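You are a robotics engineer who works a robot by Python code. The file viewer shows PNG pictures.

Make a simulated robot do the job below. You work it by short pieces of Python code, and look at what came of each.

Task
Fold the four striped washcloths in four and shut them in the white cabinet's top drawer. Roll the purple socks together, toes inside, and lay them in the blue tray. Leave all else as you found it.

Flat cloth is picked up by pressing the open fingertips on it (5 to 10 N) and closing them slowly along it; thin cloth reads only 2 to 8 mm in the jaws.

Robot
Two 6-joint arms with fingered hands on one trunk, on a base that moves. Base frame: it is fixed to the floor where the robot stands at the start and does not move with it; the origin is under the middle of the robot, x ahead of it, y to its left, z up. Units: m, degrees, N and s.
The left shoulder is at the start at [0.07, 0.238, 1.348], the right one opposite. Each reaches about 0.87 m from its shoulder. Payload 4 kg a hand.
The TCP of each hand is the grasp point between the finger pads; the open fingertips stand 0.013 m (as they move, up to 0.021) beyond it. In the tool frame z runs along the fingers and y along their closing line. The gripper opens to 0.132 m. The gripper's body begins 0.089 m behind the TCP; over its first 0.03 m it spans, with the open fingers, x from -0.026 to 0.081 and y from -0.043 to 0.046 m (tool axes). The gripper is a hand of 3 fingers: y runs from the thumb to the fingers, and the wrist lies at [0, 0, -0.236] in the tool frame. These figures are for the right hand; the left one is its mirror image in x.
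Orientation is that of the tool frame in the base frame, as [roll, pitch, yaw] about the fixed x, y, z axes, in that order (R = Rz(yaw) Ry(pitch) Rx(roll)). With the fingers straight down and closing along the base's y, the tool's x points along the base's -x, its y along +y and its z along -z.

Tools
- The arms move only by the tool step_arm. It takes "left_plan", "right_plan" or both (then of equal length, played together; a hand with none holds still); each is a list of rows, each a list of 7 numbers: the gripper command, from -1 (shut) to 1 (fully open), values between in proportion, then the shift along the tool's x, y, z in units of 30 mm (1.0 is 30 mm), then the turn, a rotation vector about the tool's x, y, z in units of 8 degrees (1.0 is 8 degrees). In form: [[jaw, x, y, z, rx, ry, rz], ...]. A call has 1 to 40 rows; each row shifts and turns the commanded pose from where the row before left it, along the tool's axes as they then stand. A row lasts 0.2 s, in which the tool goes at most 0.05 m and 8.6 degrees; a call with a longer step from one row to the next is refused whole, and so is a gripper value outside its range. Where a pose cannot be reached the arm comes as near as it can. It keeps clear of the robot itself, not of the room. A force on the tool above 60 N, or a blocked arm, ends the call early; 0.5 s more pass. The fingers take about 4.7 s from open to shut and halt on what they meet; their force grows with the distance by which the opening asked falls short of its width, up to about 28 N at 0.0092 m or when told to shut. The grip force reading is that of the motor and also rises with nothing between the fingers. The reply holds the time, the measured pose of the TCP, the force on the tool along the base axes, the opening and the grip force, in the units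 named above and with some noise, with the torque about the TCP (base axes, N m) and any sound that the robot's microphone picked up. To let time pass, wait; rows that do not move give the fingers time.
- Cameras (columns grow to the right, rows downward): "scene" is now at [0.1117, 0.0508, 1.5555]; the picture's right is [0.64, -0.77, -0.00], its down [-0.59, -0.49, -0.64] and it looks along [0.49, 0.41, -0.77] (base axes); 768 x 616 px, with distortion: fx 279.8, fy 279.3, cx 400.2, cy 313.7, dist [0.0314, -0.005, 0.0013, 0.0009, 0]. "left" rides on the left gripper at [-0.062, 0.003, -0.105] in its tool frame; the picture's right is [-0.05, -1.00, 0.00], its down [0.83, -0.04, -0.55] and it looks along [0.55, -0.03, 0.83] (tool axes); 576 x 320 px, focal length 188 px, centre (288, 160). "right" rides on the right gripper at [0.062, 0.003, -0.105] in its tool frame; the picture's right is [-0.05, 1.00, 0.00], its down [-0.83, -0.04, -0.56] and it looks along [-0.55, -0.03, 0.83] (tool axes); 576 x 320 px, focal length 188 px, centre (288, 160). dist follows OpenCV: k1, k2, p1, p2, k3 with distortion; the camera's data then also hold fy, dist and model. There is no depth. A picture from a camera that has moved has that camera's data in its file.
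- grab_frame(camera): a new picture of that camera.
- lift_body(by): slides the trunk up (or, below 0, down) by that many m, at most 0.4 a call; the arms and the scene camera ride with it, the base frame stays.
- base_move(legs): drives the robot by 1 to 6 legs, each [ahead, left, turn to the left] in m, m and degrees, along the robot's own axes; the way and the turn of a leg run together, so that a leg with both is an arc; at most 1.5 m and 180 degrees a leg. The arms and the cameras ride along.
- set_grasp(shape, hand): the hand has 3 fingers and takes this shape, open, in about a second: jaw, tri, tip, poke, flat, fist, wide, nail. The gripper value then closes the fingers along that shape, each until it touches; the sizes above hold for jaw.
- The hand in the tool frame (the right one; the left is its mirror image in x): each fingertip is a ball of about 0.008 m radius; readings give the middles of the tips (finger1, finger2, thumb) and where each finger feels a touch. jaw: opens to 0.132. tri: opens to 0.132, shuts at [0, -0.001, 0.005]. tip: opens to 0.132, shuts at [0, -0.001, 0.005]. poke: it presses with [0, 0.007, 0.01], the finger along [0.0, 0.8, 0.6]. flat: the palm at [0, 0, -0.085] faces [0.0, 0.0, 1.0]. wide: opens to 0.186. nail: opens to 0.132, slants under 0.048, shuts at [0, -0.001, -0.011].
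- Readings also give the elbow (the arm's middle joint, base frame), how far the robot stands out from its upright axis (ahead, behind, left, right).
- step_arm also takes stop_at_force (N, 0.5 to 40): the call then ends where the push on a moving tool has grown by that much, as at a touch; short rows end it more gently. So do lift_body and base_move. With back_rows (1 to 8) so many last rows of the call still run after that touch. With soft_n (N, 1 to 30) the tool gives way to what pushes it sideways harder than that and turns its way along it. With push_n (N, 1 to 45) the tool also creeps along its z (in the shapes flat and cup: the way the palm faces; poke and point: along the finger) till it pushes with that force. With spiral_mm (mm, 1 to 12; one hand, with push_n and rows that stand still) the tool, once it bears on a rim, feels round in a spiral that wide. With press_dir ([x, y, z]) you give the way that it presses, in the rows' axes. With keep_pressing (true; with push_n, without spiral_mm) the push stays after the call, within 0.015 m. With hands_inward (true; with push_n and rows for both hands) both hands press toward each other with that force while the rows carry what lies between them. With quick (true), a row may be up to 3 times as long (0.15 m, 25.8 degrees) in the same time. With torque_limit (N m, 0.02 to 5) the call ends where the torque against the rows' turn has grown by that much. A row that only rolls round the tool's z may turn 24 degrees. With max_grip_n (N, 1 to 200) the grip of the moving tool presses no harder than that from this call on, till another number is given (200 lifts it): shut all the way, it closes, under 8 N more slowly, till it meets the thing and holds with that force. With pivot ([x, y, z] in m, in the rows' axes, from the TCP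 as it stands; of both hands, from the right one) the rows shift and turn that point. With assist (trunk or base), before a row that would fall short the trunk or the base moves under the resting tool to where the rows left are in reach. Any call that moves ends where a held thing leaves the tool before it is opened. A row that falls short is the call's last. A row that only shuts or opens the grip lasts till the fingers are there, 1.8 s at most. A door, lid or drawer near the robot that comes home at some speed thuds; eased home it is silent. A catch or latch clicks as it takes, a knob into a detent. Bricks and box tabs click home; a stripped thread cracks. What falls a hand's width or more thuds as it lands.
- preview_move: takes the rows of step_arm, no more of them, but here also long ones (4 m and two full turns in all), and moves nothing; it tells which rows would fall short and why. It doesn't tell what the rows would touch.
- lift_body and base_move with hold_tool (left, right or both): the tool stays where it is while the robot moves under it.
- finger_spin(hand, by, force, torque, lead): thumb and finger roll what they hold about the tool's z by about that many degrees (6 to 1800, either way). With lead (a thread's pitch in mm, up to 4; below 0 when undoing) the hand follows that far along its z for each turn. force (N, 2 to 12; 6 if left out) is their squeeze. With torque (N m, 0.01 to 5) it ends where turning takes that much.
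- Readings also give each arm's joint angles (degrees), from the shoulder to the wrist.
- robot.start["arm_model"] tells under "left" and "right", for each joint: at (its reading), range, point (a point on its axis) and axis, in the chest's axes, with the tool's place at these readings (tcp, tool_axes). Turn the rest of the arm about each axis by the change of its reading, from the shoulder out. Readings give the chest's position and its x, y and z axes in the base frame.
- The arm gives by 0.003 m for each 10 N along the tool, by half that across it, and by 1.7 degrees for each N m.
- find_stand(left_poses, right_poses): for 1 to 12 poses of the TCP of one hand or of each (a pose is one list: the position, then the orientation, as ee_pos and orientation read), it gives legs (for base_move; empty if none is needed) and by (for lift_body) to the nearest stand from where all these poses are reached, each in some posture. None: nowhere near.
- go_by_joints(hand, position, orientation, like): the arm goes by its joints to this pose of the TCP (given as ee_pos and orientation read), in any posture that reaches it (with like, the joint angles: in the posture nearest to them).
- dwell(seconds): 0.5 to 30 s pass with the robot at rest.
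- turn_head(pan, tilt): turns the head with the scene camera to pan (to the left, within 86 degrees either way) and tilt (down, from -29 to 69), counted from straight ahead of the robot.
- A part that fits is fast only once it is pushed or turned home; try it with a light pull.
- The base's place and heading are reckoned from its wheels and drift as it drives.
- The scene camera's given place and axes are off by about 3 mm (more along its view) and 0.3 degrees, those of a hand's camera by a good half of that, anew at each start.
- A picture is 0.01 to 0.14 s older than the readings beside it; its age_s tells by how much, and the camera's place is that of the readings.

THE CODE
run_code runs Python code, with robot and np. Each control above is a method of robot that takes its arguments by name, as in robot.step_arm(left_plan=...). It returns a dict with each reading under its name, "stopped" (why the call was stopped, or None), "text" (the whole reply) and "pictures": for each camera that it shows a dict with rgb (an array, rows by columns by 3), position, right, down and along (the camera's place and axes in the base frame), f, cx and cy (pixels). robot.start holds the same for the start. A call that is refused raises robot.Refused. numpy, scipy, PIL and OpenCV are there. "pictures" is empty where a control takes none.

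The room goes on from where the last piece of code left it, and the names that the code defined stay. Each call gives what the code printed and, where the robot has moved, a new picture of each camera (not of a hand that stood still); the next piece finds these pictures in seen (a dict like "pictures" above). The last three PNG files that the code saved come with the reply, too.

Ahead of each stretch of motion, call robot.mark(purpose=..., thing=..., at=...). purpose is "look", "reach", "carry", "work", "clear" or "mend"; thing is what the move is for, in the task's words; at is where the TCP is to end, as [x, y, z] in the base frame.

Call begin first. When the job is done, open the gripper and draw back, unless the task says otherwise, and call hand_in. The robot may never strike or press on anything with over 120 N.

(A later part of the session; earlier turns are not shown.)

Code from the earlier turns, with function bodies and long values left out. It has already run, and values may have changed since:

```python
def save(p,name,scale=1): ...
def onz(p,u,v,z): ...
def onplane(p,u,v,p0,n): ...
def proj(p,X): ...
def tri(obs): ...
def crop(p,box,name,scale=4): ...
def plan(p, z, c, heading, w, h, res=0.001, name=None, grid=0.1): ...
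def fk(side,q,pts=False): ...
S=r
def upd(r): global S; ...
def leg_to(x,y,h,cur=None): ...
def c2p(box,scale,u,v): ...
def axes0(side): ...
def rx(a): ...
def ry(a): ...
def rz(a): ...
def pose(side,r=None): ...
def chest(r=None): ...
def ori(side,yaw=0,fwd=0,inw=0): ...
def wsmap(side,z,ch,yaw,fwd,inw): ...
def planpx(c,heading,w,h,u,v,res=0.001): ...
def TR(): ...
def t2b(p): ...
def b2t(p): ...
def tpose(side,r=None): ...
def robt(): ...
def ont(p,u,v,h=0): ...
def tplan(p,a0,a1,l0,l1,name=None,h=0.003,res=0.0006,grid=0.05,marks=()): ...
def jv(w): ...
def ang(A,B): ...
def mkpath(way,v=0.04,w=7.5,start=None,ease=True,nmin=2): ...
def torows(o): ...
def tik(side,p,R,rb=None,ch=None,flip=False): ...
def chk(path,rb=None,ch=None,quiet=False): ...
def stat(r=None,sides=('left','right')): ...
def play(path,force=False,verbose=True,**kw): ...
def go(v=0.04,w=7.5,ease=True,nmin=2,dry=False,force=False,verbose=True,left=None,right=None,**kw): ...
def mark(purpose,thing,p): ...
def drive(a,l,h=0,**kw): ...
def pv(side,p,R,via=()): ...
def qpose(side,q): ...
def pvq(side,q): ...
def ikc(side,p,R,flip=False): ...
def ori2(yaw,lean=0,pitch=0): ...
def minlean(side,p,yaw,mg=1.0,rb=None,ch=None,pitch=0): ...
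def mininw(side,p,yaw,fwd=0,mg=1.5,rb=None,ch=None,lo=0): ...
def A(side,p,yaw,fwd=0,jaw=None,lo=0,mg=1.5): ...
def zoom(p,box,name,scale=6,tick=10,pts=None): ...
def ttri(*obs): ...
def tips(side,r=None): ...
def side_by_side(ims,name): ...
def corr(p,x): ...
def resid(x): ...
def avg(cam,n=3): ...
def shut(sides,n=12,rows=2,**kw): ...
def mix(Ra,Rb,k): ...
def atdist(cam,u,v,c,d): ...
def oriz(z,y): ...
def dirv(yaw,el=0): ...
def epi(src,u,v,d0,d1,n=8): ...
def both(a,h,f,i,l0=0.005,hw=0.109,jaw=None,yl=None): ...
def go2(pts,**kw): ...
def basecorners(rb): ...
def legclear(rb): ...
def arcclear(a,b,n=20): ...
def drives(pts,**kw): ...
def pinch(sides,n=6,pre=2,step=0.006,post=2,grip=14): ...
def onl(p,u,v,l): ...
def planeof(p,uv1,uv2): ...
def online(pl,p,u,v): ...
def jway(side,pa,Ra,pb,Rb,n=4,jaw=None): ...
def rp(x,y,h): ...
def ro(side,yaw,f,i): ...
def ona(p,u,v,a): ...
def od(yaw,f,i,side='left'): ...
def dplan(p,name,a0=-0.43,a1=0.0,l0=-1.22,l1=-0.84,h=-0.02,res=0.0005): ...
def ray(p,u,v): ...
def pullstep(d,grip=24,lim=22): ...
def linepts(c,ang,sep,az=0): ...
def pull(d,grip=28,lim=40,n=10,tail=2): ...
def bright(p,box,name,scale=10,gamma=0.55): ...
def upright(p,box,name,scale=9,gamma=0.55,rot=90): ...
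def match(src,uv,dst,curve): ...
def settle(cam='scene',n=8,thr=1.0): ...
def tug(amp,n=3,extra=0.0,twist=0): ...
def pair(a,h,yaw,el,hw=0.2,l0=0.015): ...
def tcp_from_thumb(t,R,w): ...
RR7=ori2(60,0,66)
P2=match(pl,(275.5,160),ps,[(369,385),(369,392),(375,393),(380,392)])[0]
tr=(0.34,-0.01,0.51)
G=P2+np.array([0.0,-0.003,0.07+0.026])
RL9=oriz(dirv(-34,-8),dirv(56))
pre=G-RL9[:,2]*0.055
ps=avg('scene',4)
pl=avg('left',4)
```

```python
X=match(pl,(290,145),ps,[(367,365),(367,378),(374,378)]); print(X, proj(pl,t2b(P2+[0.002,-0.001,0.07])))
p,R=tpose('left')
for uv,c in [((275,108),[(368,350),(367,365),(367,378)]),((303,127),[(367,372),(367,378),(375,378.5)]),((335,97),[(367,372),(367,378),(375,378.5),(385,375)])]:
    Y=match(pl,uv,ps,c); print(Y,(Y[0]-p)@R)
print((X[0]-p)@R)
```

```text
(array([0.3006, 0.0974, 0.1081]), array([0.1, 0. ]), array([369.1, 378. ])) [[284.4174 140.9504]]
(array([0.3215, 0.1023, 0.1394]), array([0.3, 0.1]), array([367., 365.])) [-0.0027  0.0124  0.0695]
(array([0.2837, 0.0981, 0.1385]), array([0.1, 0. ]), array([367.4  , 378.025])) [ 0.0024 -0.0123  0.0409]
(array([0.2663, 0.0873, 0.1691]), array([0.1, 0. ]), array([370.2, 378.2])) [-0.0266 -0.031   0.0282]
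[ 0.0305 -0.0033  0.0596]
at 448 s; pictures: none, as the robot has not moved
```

```python
pts=[(p+R@np.array([0.010,-0.004,0.03]),R,0.046),(p+R@np.array([0.003,-0.001,0.051]),R,0.04)]
mark('reach','green striped washcloth',pts[-1][0])
go(left=pts,v=0.012)
shut(['left'],14)
ps=avg('scene',3); pl=avg('left',3)
zoom(ps,(330,290,450,420),'s.png',6,5)
zoom(pl,(180,20,400,220),'l.png',4)
```

```text
left rows 7 min margin 5.2 at row 7 [-17.  -4.   0.  97.  85. -34.  -5.] end q [-17.  -4.   0.  97.  85. -34.  -5.] max joint step 2 min elbow h 0.25
left err mm [ 0.4 -0.3 -0.4] deg 0.0
left p [0.2986 0.1016 0.1361] F [1.4 1.  0. ] w 0.0398 grip 0.0 tip h [0.1388 0.1146 0.1272]
t 449.6 chest 1.345 stopped None ["left joints allow a turn about the tool's z of: [160.0, -180.0]"]
left p [0.2984 0.1017 0.1361] F [ 1.4  1.2 -0.1] w 0.0 grip 13.8 tip h [0.14   0.1153 0.1275]
t 452.2 chest 1.345 stopped None ['left_mean force: [-1.13, 1.26, 0.03]', 'right_mean force: [0.73, 0.36, -2.17]', "left joints allow a turn about the tool's z of: [160.0, -180.0]"]
at 453 s; pictures: scene, left, s.png, l.png
```

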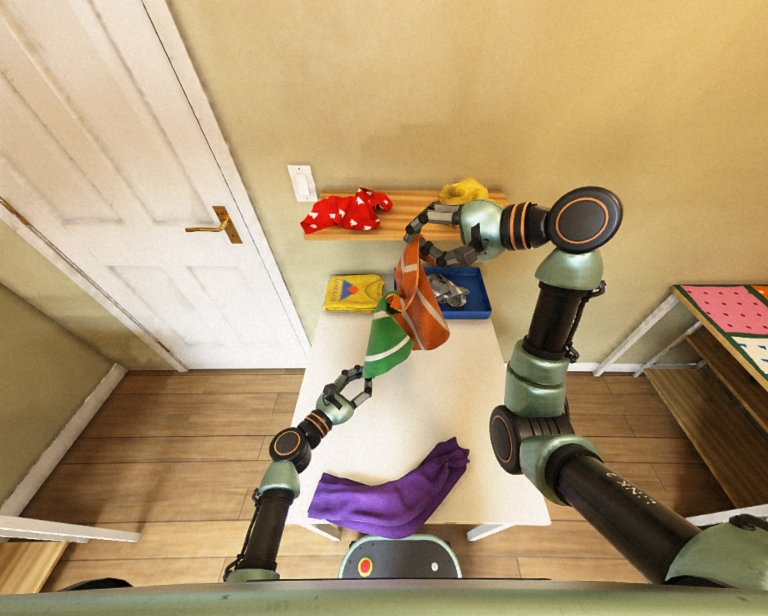

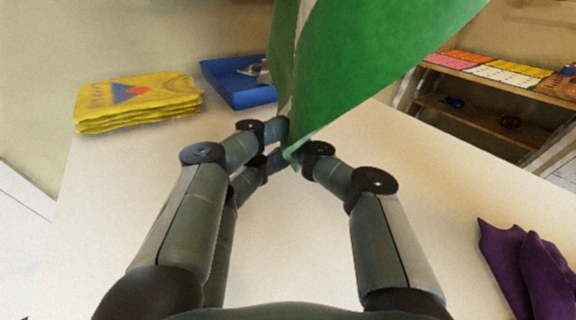

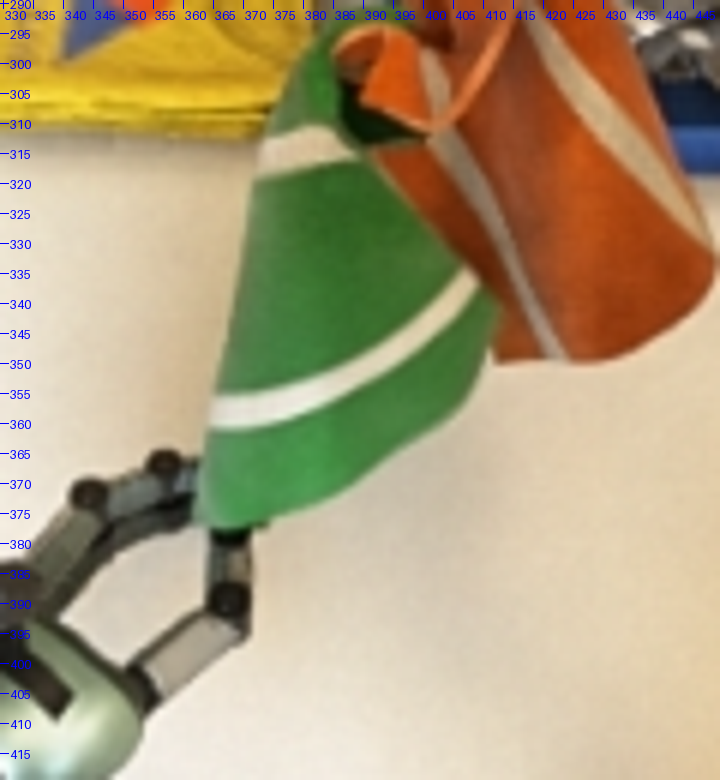

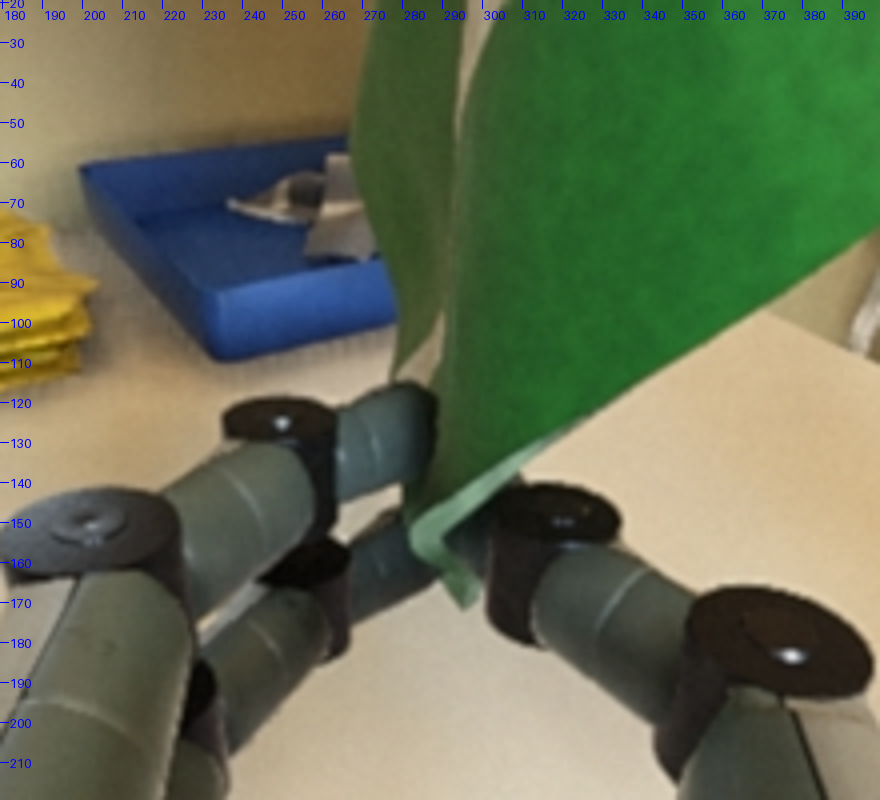

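```python
pl_,Rl_=tpose('left'); pr_,Rr_=tpose('right')
c0=(pl_+pr_)/2; c1=np.array([0.275,-0.065,0.30])
u=(pr_-pl_)/np.linalg.norm(pr_-pl_); ang0=np.degrees(np.arcsin(u[2])); print(u,np.linalg.norm(pr_-pl_))
RLe=oriz(dirv(-55,-20),dirv(35)); RRe=ori2(55,0,62)
Lp=[];Rp=[]
for k,sep in [(0.3,0.375),(0.65,0.375),(1,0.38)]:
    L,R_=linepts(c0+(c1-c0)*k,ang0*(1-k),sep,az=20*(1-k))
    Lp.append((L,mix(Rl_,RLe,k),None)); Rp.append((R_,mix(Rr_,RRe,k),None))
go(left=Lp,right=Rp,v=0.025,dry=True)
mark('mend','green and orange striped washcloths',Rp[-1][0])
go(left=Lp,right=Rp,v=0.025)
settle()
ps=avg('scene',3); pl=avg('left',3); pr=avg('right',3)
zoom(ps,(320,290,560,430),'s.png',5)
```

```text
[ 0.1086 -0.2874  0.9516] 0.3921670179910596
left rows 16 min margin 6.0 at row 1 [-17.  -3.   0.  98.  85. -35.  -3.] end q [ -7.  19.   0. 125.  67. -63.  47.] max joint step 4 min elbow h 0.25
right rows 16 min margin 10.2 at row 1 [  36.   -4.    0.  120.   49. -102.  -23.] end q [-20.  77.   0. 116. 126. -31. -67.] max joint step 8 min elbow h 0.31
left rows 16 min margin 6.0 at row 1 [-17.  -3.   0.  98.  85. -35.  -3.] end q [ -7.  19.   0. 125.  67. -63.  47.] max joint step 4 min elbow h 0.25
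right rows 16 min margin 10.2 at row 1 [  36.   -4.    0.  120.   49. -102.  -23.] end q [-20.  77.   0. 116. 126. -31. -67.] max joint step 8 min elbow h 0.31
left err mm [-1.7 -0.7 -0.3] deg 0.4
right err mm [ 0.2  1.9 -0.7] deg 0.3
left p [0.2733 0.1243 0.2997] F [ 2.3  1.9 -0.2] w 0.0 grip 14.2 tip h [0.3018 0.2784 0.2901]
right p [ 0.2752 -0.2531  0.2993] F [ 0.2 -0.6 -1.7] w 0.0062 grip 14.1 tip h [0.2971 0.2964 0.2856]
t 457.5 chest 1.345 stopped None ["left joints allow a turn about the tool's z of: [220.0, -120.0]", "right joints allow a turn about the tool's z of: [240.0, -100.0]"]
diff 25; diff 20; diff 34; diff 46; diff 0;
at 460 s; pictures: scene, right, left, s.png
```

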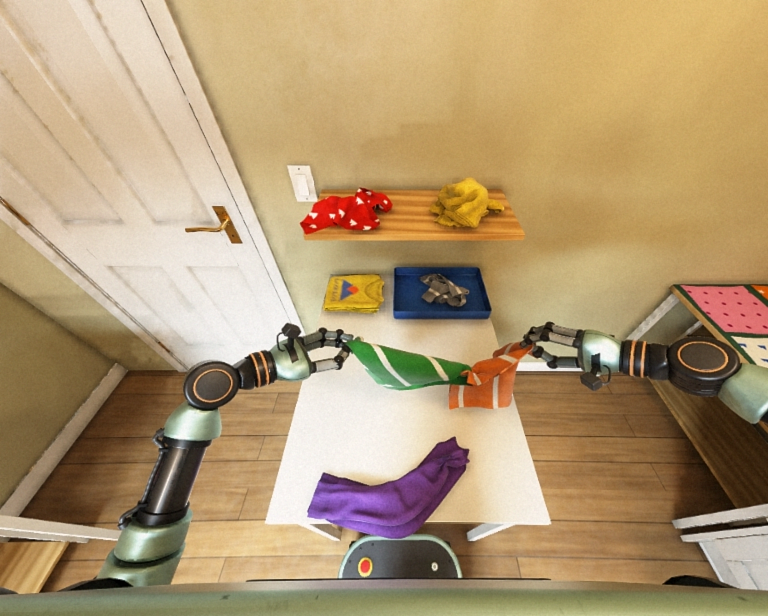

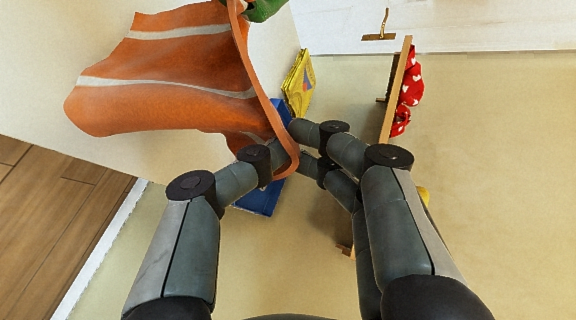

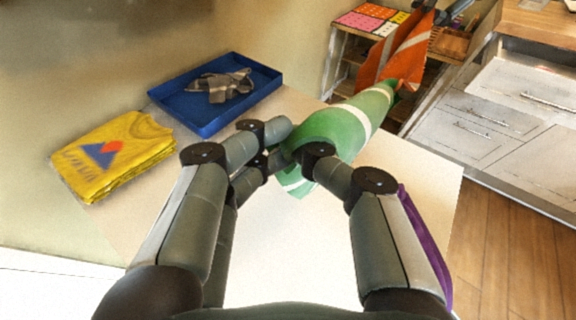

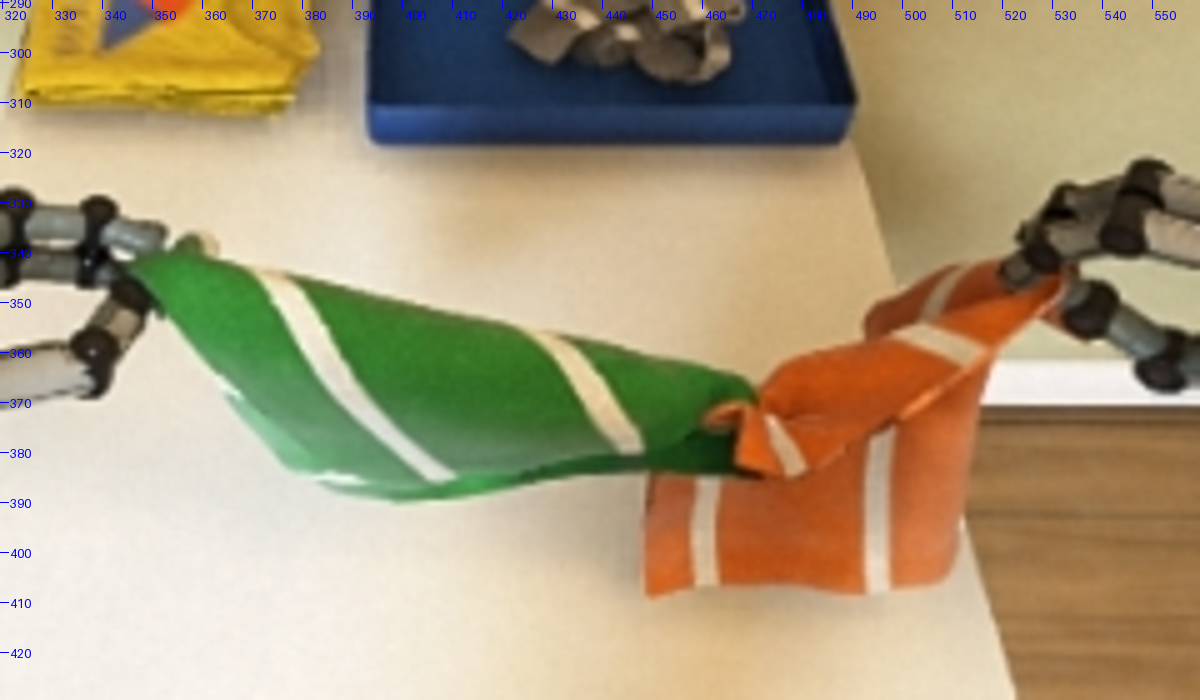

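```python
def pr2(a,h,k):
    return ((a,0.125,h),mix(RLe,oriz(dirv(-55,-35),dirv(35)),k),None),((a,-0.265,h),mix(RRe,ori2(55,0,48),k),None)
pts=[pr2(0.40,0.29,0.2),pr2(0.425,0.235,0.4),pr2(0.37,0.17,0.6),pr2(0.305,0.10,0.85),pr2(0.25,0.042,1)]
go(left=[p[0] for p in pts],right=[p[1] for p in pts],v=0.025,dry=True)
mark('mend','green and orange striped washcloths',pts[-1][0][0])
go(left=[p[0] for p in pts],right=[p[1] for p in pts],v=0.024)
ps=avg('scene',4); pl=avg('left',3); pr=avg('right',4)
tplan(ps,0.1,0.6,-0.35,0.3,'s.png',res=0.0006)
```

```text
left rows 20 min margin 14.2 at row 20 [-11.   5.   0.  94.  58. -57.  15.] end q [-11.   5.   0.  94.  58. -57.  15.] max joint step 6 min elbow h 0.25
right rows 20 min margin 30.9 at row 1 [-12.  67.   0. 113. 112. -41. -58.] end q [-10.  31.   0.  87.  79. -57. -76.] max joint step 11 min elbow h 0.29
left rows 21 min margin 14.2 at row 21 [-11.   5.   0.  94.  58. -57.  15.] end q [-11.   5.   0.  94.  58. -57.  15.] max joint step 5 min elbow h 0.25
right rows 21 min margin 30.8 at row 1 [-13.  67.   0. 113. 113. -41. -58.] end q [-10.  31.   0.  87.  79. -57. -76.] max joint step 10 min elbow h 0.29
left err mm [0.2 0.8 0.2] deg 0.2
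right err mm [1.3 0.  0.4] deg 0.4
left p [0.2502 0.1258 0.0422] F [1.8 1.8 0.8] w 0.0 grip 13.8 tip h [0.0412 0.0209 0.0313]
right p [ 0.2513 -0.265   0.0424] F [-0.1 -0.6 -0.9] w 0.0056 grip 14.3 tip h [0.0381 0.0378 0.029 ]
t 465.7 chest 1.345 stopped None ["left joints allow a turn about the tool's z of: [180.0, -150.0]", "right joints allow a turn about the tool's z of: [240.0, -90.0]"]
at 466 s; pictures: scene, right, left, s.png
```

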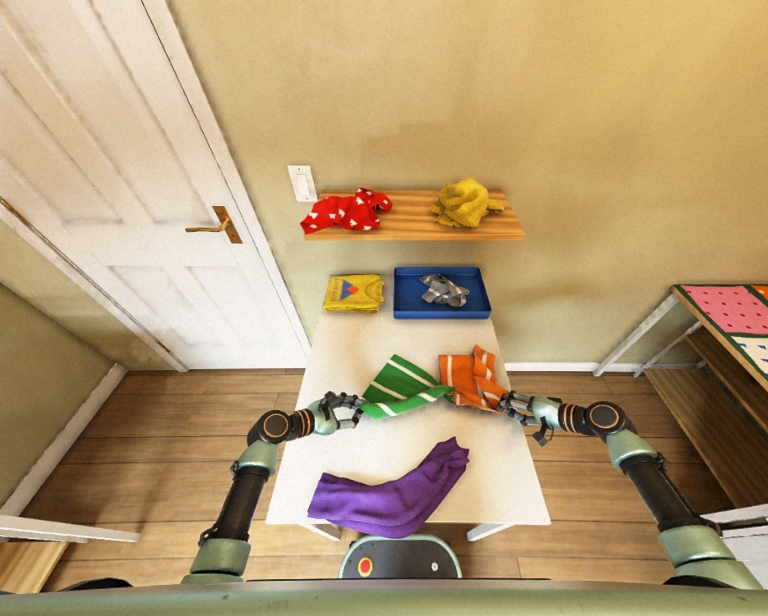

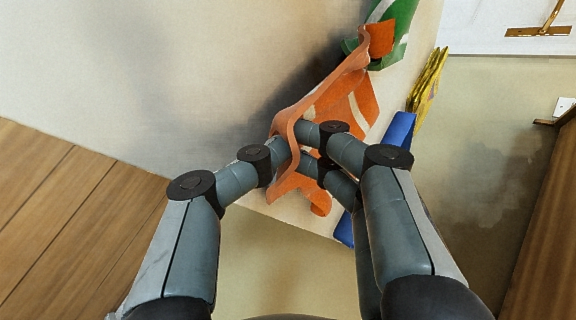

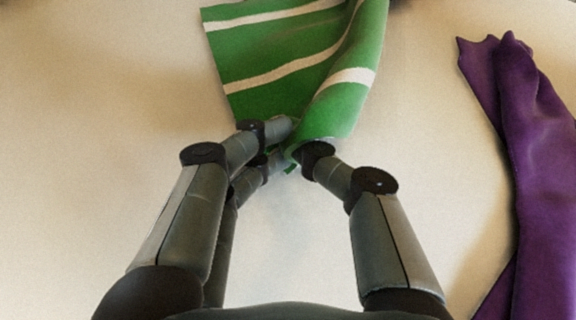

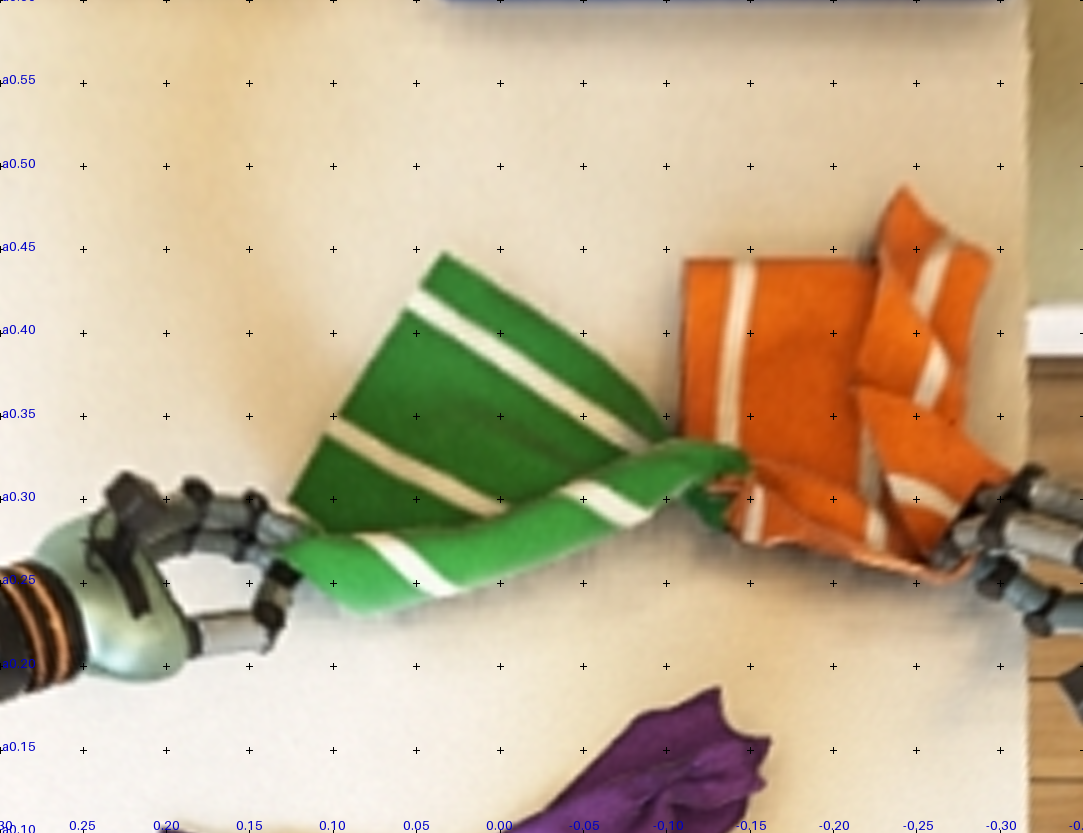

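```python
pts=[((0.29,-0.22,0.15),ori2(58,0,54),None),((0.35,-0.11,0.215),ori2(65,0,60),None),((0.39,-0.01,0.17),ori2(72,0,62),None),((0.385,0.04,0.09),ori2(76,0,60),None),((0.36,0.04,0.045),ori2(76,0,58),None)]
go(right=pts,v=0.025,dry=True)
mark('mend','orange striped washcloth',pts[-1][0])
go(right=pts,v=0.025)
t0=S['time_s']
pa=avg('scene',2); pra=avg('right',1)
settle('right',n=6)
ps=avg('scene',4); pl=avg('left',3); pr=avg('right',4)
tplan(ps,0.1,0.6,-0.35,0.3,'s.png',res=0.0006)
```

```text
right rows 24 min margin 4.5 at row 24 [ 24.  -7.   0.  49.  55. -66. -95.] end q [ 24.  -7.   0.  49.  55. -66. -95.] max joint step 6 min elbow h 0.27
right rows 24 min margin 4.5 at row 24 [ 24.  -7.   0.  49.  55. -66. -95.] end q [ 24.  -7.   0.  49.  55. -66. -95.] max joint step 6 min elbow h 0.27
right err mm [1.9 1.1 4.3] deg 0.7
right p [0.3619 0.0411 0.0493] F [ 3.5 -0.7 10.3] w 0.0031 grip 13.7 tip h [0.0464 0.0459 0.0358]
t 471.0 chest 1.346 stopped None ["right joints allow a turn about the tool's z of: [260.0, -70.0]"]
diff 0;
at 471 s; pictures: scene, right, s.png
```

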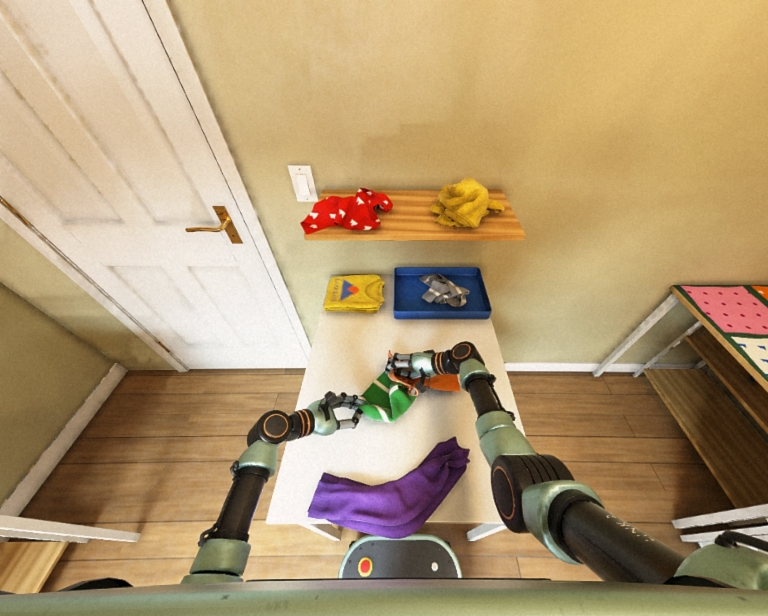

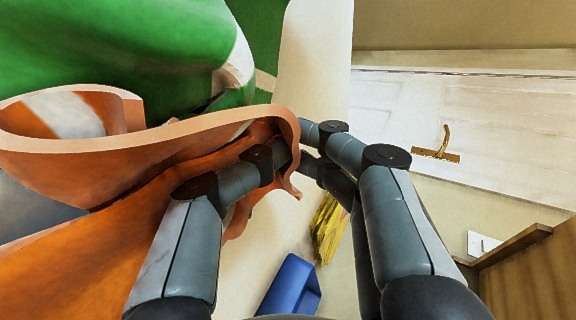

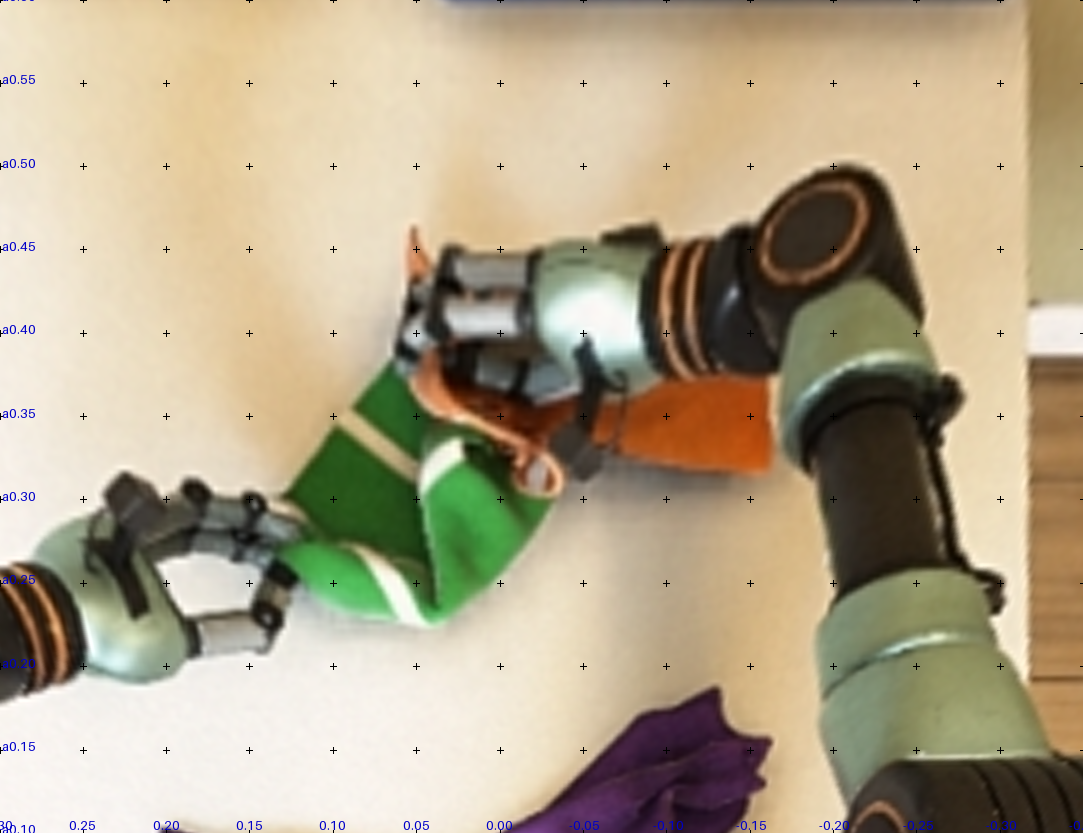

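```python
RLe=oriz(dirv(-58,-18),dirv(32)); RRe=ori2(58,0,62)
Lp=[((0.255,0.13,0.09),mix(tpose('left')[1],RLe,0.3),None),((0.27,0.17,0.24),mix(tpose('left')[1],RLe,0.8),None),((0.28,0.20,0.33),RLe,None)]
Rp=[((0.355,0.02,0.10),ori2(72,0,60),None),((0.31,-0.10,0.24),ori2(62,0,62),None),((0.28,-0.185,0.33),RRe,None)]
go(left=Lp,right=Rp,v=0.025,dry=True)
mark('mend','green and orange striped washcloths',Rp[-1][0])
go(left=Lp,right=Rp,v=0.025)
f,r=pull(0.07,grip=20,lim=12,n=7,tail=0)
settle()
ps=avg('scene',4); pl=avg('left',3); pr=avg('right',4)
zoom(ps,(290,270,530,430),'s.png',5)
```

```text
left rows 17 min margin 15.1 at row 1 [-11.   6.   0.  95.  59. -57.  15.] end q [ -7.  47.   0. 121.  97. -47.  40.] max joint step 4 min elbow h 0.25
right rows 17 min margin 3.7 at row 2 [ 19.  -7.   0.  62.  53. -69. -88.] end q [ -4.  53.   0. 122.  91. -53. -39.] max joint step 8 min elbow h 0.25
left rows 17 min margin 15.1 at row 1 [-11.   6.   0.  95.  59. -57.  15.] end q [ -7.  47.   0. 121.  97. -47.  40.] max joint step 4 min elbow h 0.25
right rows 17 min margin 3.7 at row 2 [ 19.  -7.   0.  62.  53. -69. -88.] end q [ -4.  53.   0. 122.  91. -53. -39.] max joint step 8 min elbow h 0.25
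left err mm [-0.2 -0.6  0.3] deg 0.2
right err mm [-2.1 -4.5 -7.4] deg 0.7
left p [0.2798 0.1994 0.3303] F [ 2.2  2.  -0.1] w 0.0 grip 14.3 tip h [0.3327 0.309  0.3208]
right p [ 0.2779 -0.1895  0.3226] F [ 0.1 -0.4 -1.9] w 0.002 grip 13.9 tip h [0.3199 0.3192 0.3089]
t 475.3 chest 1.345 stopped None ["left joints allow a turn about the tool's z of: [210.0, -130.0]", "right joints allow a turn about the tool's z of: [210.0, -130.0]"]
sep 0.4578 FR [-0.4  0.2 -1.7] FL [-1.4  2.1  0.1] w 0.0 0.0017 grip 19.7 20.5 None
diff 59; diff 78; diff 65; diff 0;
at 480 s; pictures: scene, right, left, s.png
```

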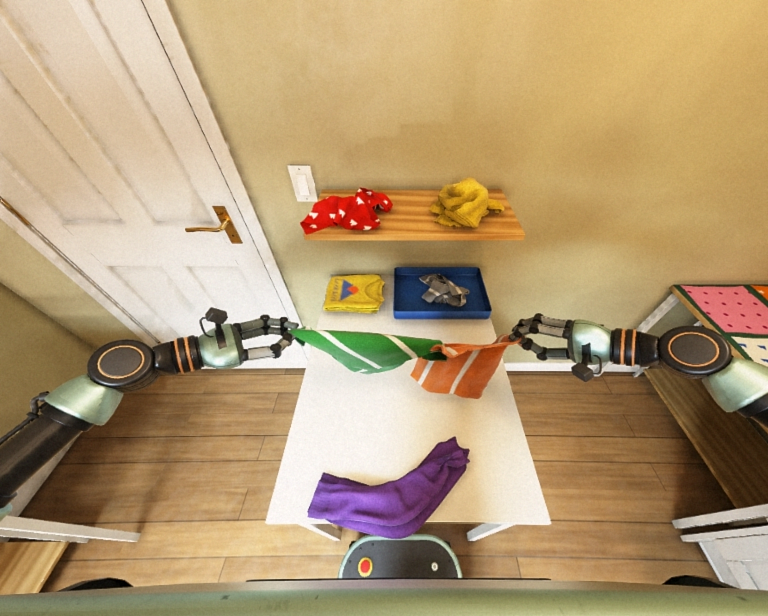

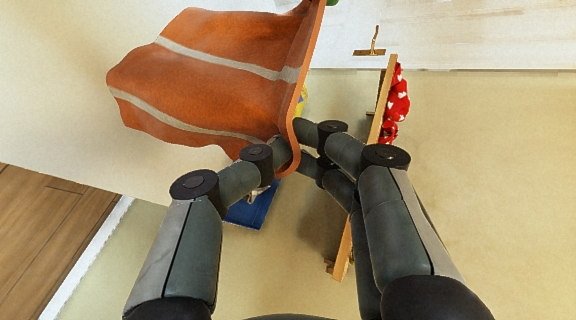

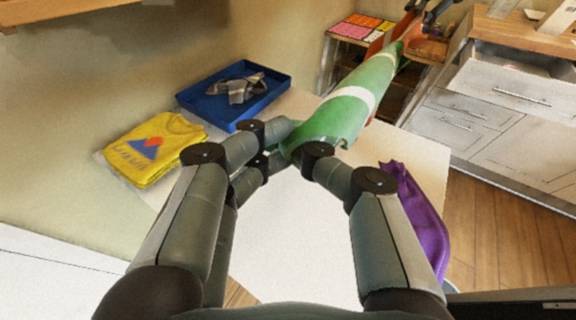

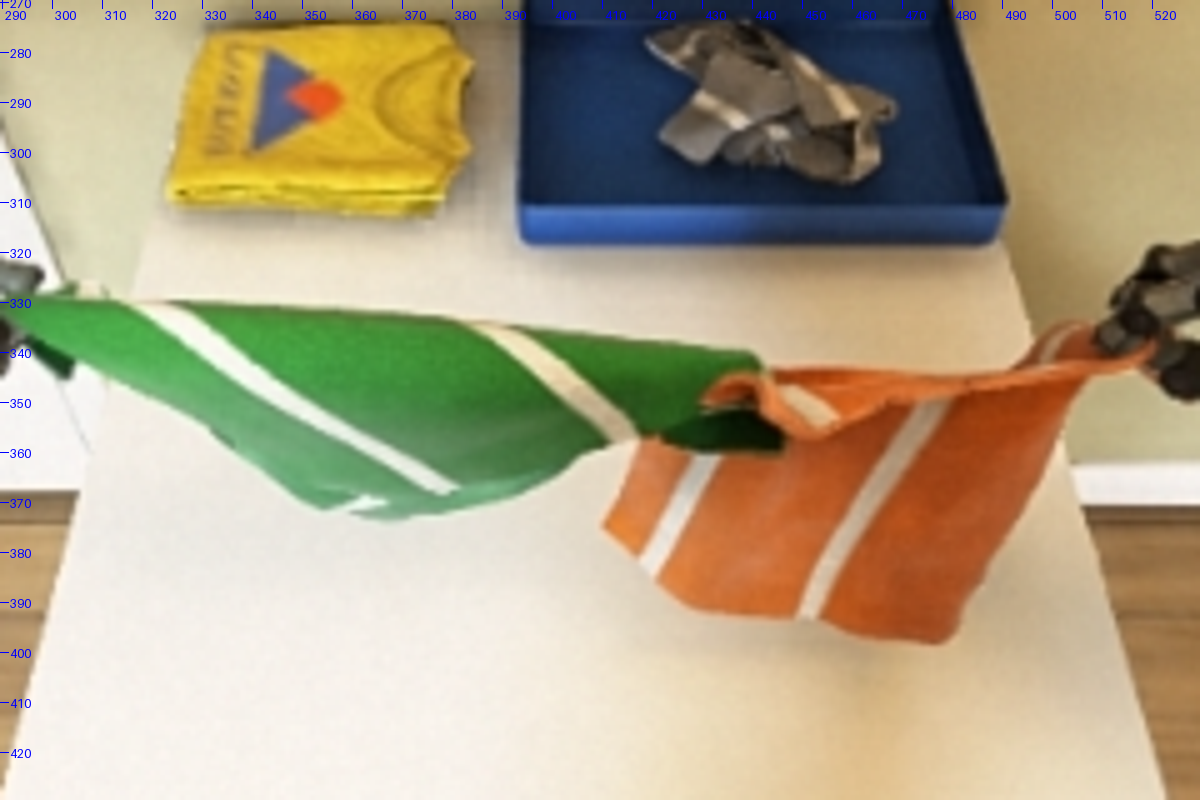

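```python
mark('work','green and orange striped washcloths',tpose('right')[0]+np.array([0,-0.03,0]))
for k in range(7):
    f,r=pull(0.012,grip=28,n=2,lim=30,tail=0)
    if f>27 or r['stopped']: break
ps=avg('scene',4); pl=avg('left',3); pr=avg('right',4)
zoom(ps,(260,270,560,430),'s.png',4)
zoom(ps,(400,325,480,385),'s2.png',12)
```

```text
sep 0.4696 FR [-0.8  0.  -1.7] FL [-0.9  2.5  0.2] w 0.0 0.002 grip 27.8 27.7 None
sep 0.4813 FR [-1.4  0.2 -1.7] FL [-0.4  2.2 -0.4] w 0.0 0.002 grip 28.1 27.7 None
sep 0.4921 FR [-2.2  0.1 -1.7] FL [ 0.7  2.3 -0.2] w 0.0 0.002 grip 27.9 27.7 None
sep 0.5027 FR [-3.6  0.  -1.6] FL [ 1.8  2.7 -0.3] w 0.0 0.002 grip 28.3 27.7 None
sep 0.5134 FR [-5.6 -0.2 -1.5] FL [ 3.9  3.  -0.3] w 0.0 0.0017 grip 28.0 28.5 None
sep 0.5232 FR [-8.2 -0.2 -1.3] FL [ 6.6  2.7 -0.3] w 0.0 0.0017 grip 28.1 28.5 None
sep 0.5307 FR [-10.   -0.6  -1.2] FL [ 8.5  2.7 -0.5] w 0.0 0.0011 grip 27.5 28.1 None
at 488 s; pictures: scene, right, left, s.png, s2.png
```

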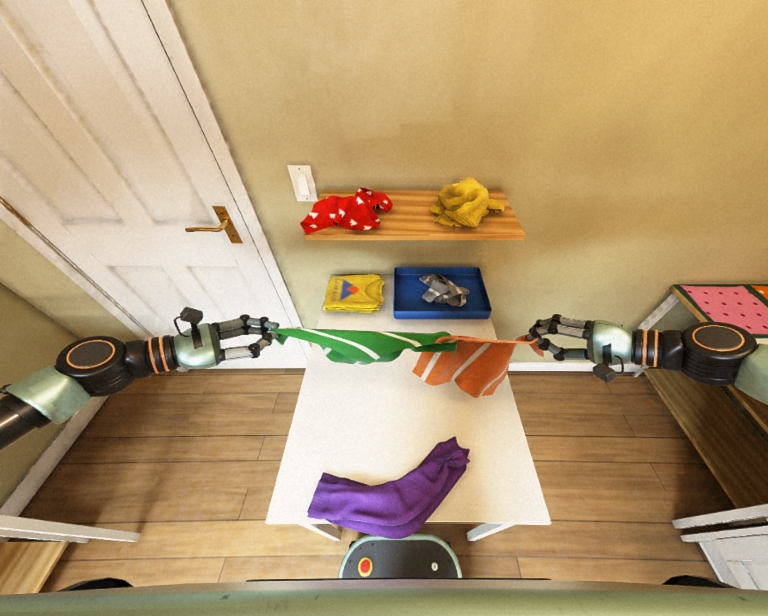

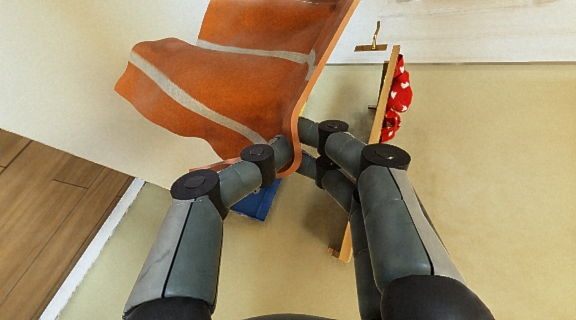

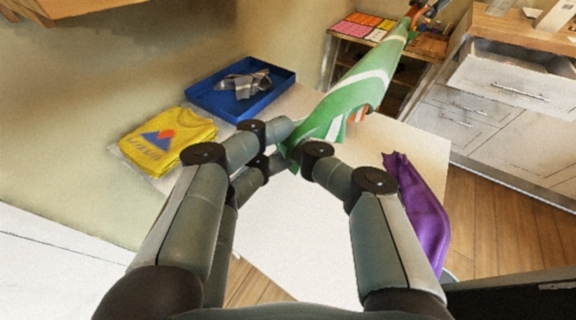

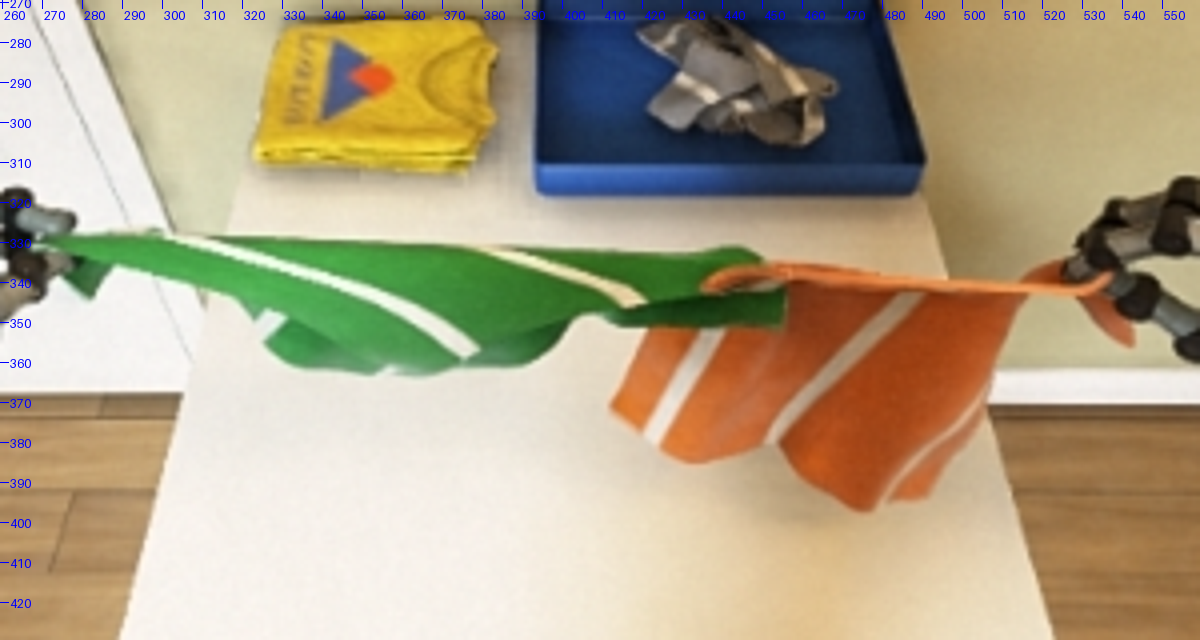

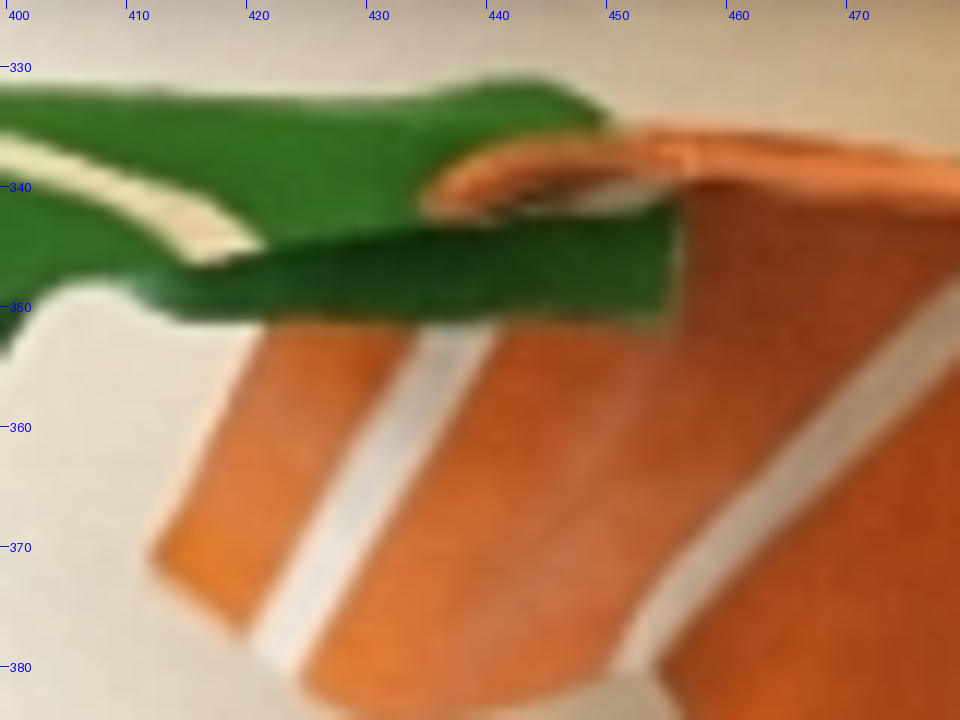

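```python
mark('work','green and orange striped washcloths',tpose('right')[0]+np.array([0,-0.04,0]))
fp=10
for k in range(6):
    f,r=pull(0.018,grip=28,n=3,lim=30,tail=0)
    if f>30 or f<3 or r['stopped']: break
ps=avg('scene',3); pl=avg('left',3); pr=avg('right',3)
zoom(ps,(230,270,590,430),'s.png',3)
zoom(ps,(410,320,490,385),'s2.png',12)
zoom(pl,(200,60,400,220),'l.png',4)
```

```text
sep 0.5427 FR [-13.9  -1.   -0.9] FL [11.8  3.8 -0.8] w 0.0 0.0003 grip 27.4 28.2 None
sep 0.5539 FR [-18.7  -1.3  -0.8] FL [16.8  3.9 -1.3] w 0.0 0.0 grip 27.6 27.9 None
sep 0.5657 FR [-22.2  -1.8  -0.4] FL [20.3  4.4 -1. ] w 0.0 0.0 grip 27.9 27.3 None
sep 0.5770 FR [-25.9  -2.3  -0.4] FL [24.2  4.7 -1.4] w 0.0 0.0 grip 28.1 27.7 None
sep 0.5791 FR [-27.1  -2.3  -0.3] FL [25.2  5.  -1.6] w 0.0 0.0 grip 28.5 28.3 None
sep 0.5851 FR [-30.6  -2.9  -0.2] FL [28.6  5.4 -1.5] w 0.0 0.0 grip 27.6 27.8 None
at 494 s; pictures: scene, right, left, s.png, s2.png, l.png
```

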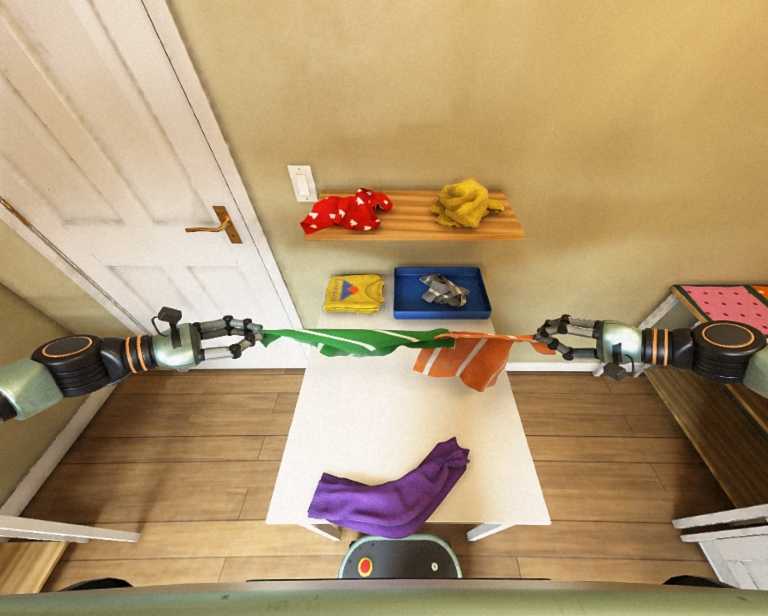

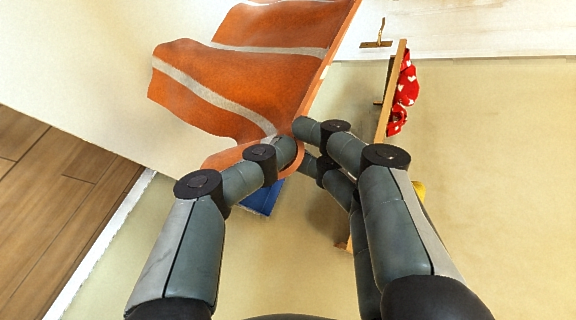

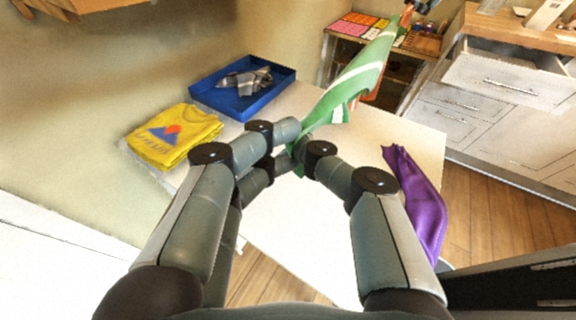

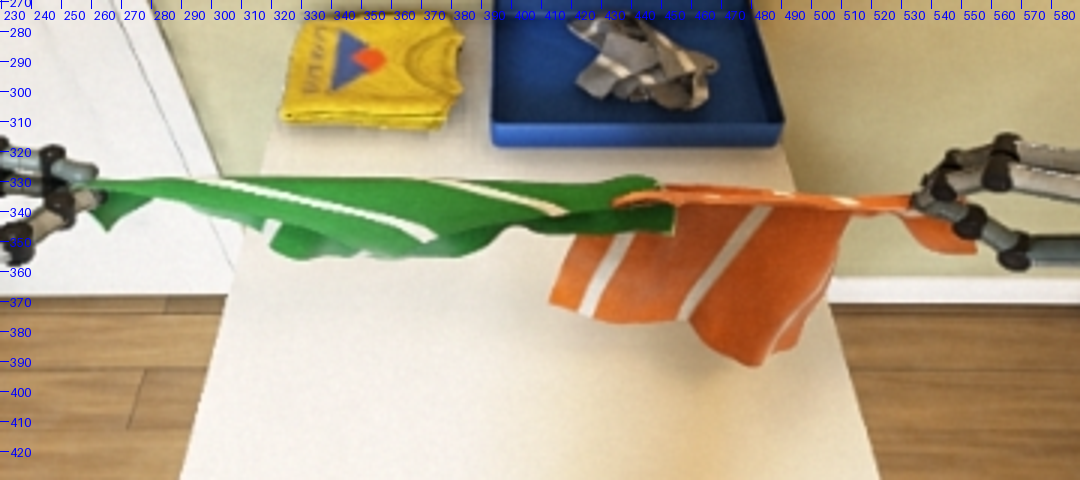

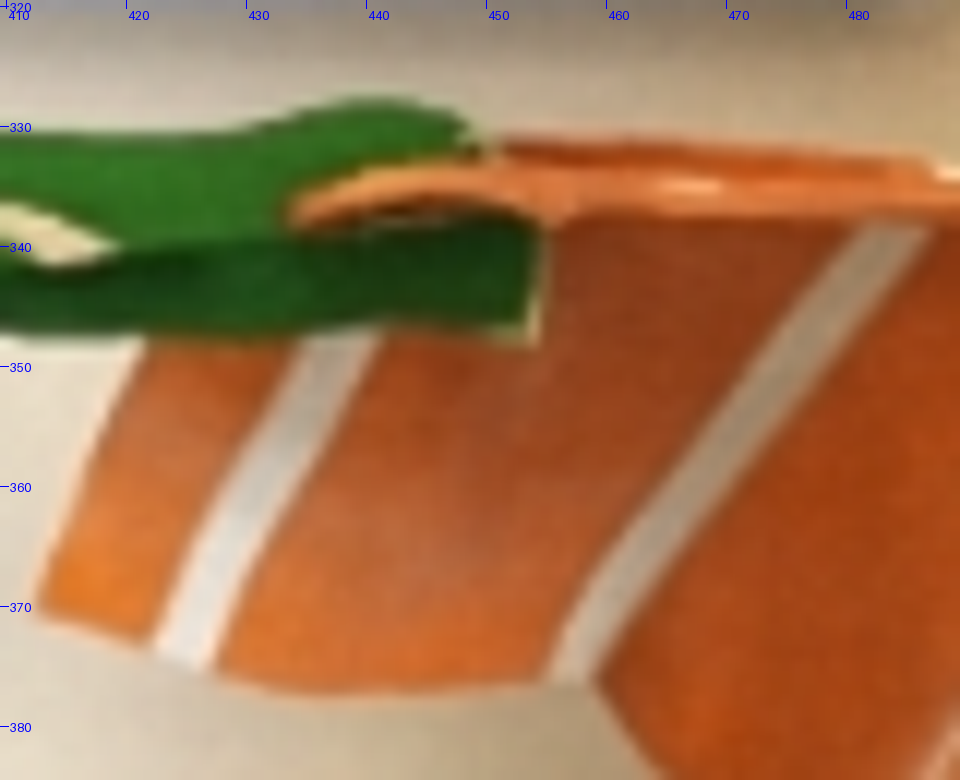

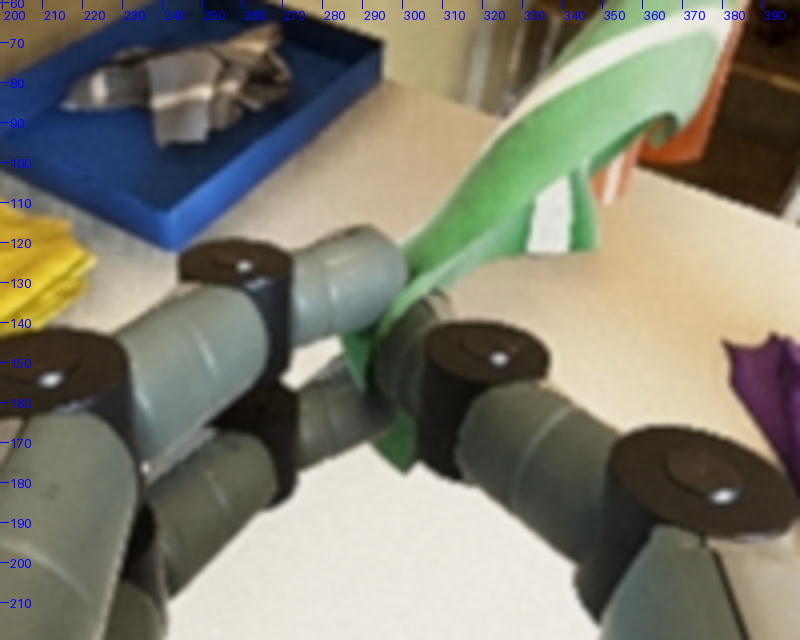

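```python
print(S['text'])
mark('work','green and orange striped washcloths',tpose('right')[0]+np.array([0,-0.015,0]))
for k in range(3):
    f,r=pull(0.012,grip=28,n=2,lim=30,tail=1)
    if f>36 or f<3 or r['stopped']: break
ps=avg('scene',3); pl=avg('left',3); pr=avg('right',3)
zoom(ps,(230,270,590,430),'s.png',3)
zoom(ps,(410,320,490,385),'s2.png',12)
zoom(pl,(200,60,400,220),'l.png',4)
```

```text
time_s: 493.9
left_ee_pos: [-0.8876, 0.9179, 1.1117]
left_orientation: [179.8, 72.2, -144.1]
left_contact_force: [28.6, 5.4, -1.5]
left_torque: [-0.16, 0.09, -0.49]
left_width: 0.0
left_finger_force: 27.6
left_shape: jaw
left_fingertips: [[-0.0123, 0.0011, 0.0045], [0.0117, 0.0005, 0.0045], [0.0001, -0.0083, 0.0056]]
left_joint angles: [-23.6, 83.3, 0.0, 109.4, 162.5, -36.7, -10.1]
left_elbow: [-1.118, 0.492, 1.3]
right_ee_pos: [-0.3056, 0.975, 1.0919]
right_orientation: [118.2, -1.0, -116.8]
right_contact_force: [-30.6, -2.9, -0.2]
right_torque: [0.06, 0.28, 0.12]
right_width: 0.0
right_finger_force: 27.8
right_shape: tip
right_fingertips: [[0.0117, 0.0111, 0.0071], [-0.012, 0.008, 0.0049], [-0.0002, -0.003, 0.0021]]
right_joint angles: [-23.7, 88.2, 0.0, 110.5, 150.7, -33.4, -85.6]
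right_elbow: [-0.01, 0.609, 1.325]
right hand out of reach, approached as far as the arm can: row 2 (row 2: the arm can't take that pose from this posture; short by 0.004 m and 0.0 degrees)
left joints allow a turn about the tool's z of: [150.0, -180.0]
right joints allow a turn about the tool's z of: [260.0, -90.0]
trunk travel left (down, up): [-0.791, 0.149]
robot x, y, heading: [-0.5582, 0.463, 95.4]
stands out: [0.51, 0.27, 0.62, 0.62]
chest position: [-0.5569, 0.4652, 1.3459]
chest axes: [[-0.0948, 0.9955, -0.0017], [-0.9955, -0.0948, -0.0001], [-0.0002, 0.0017, 1.0]]
head pan, tilt: [0.1, 48.1]
sep 0.5906 FR [-34.   -3.3   0.1] FL [31.9  5.9 -1.9] w 0.0 0.0 grip 28.5 28.3 None
sep 0.5925 FR [-35.3  -3.4   0.1] FL [33.6  5.8 -1.8] w 0.0 0.0 grip 28.4 28.2 None
sep 0.6028 FR [-35.6  -3.4  -0.1] FL [33.5  5.1 -1.1] w 0.0 0.0 grip 28.3 28.5 None
at 498 s; pictures: scene, right, left, s.png, s2.png, l.png
```

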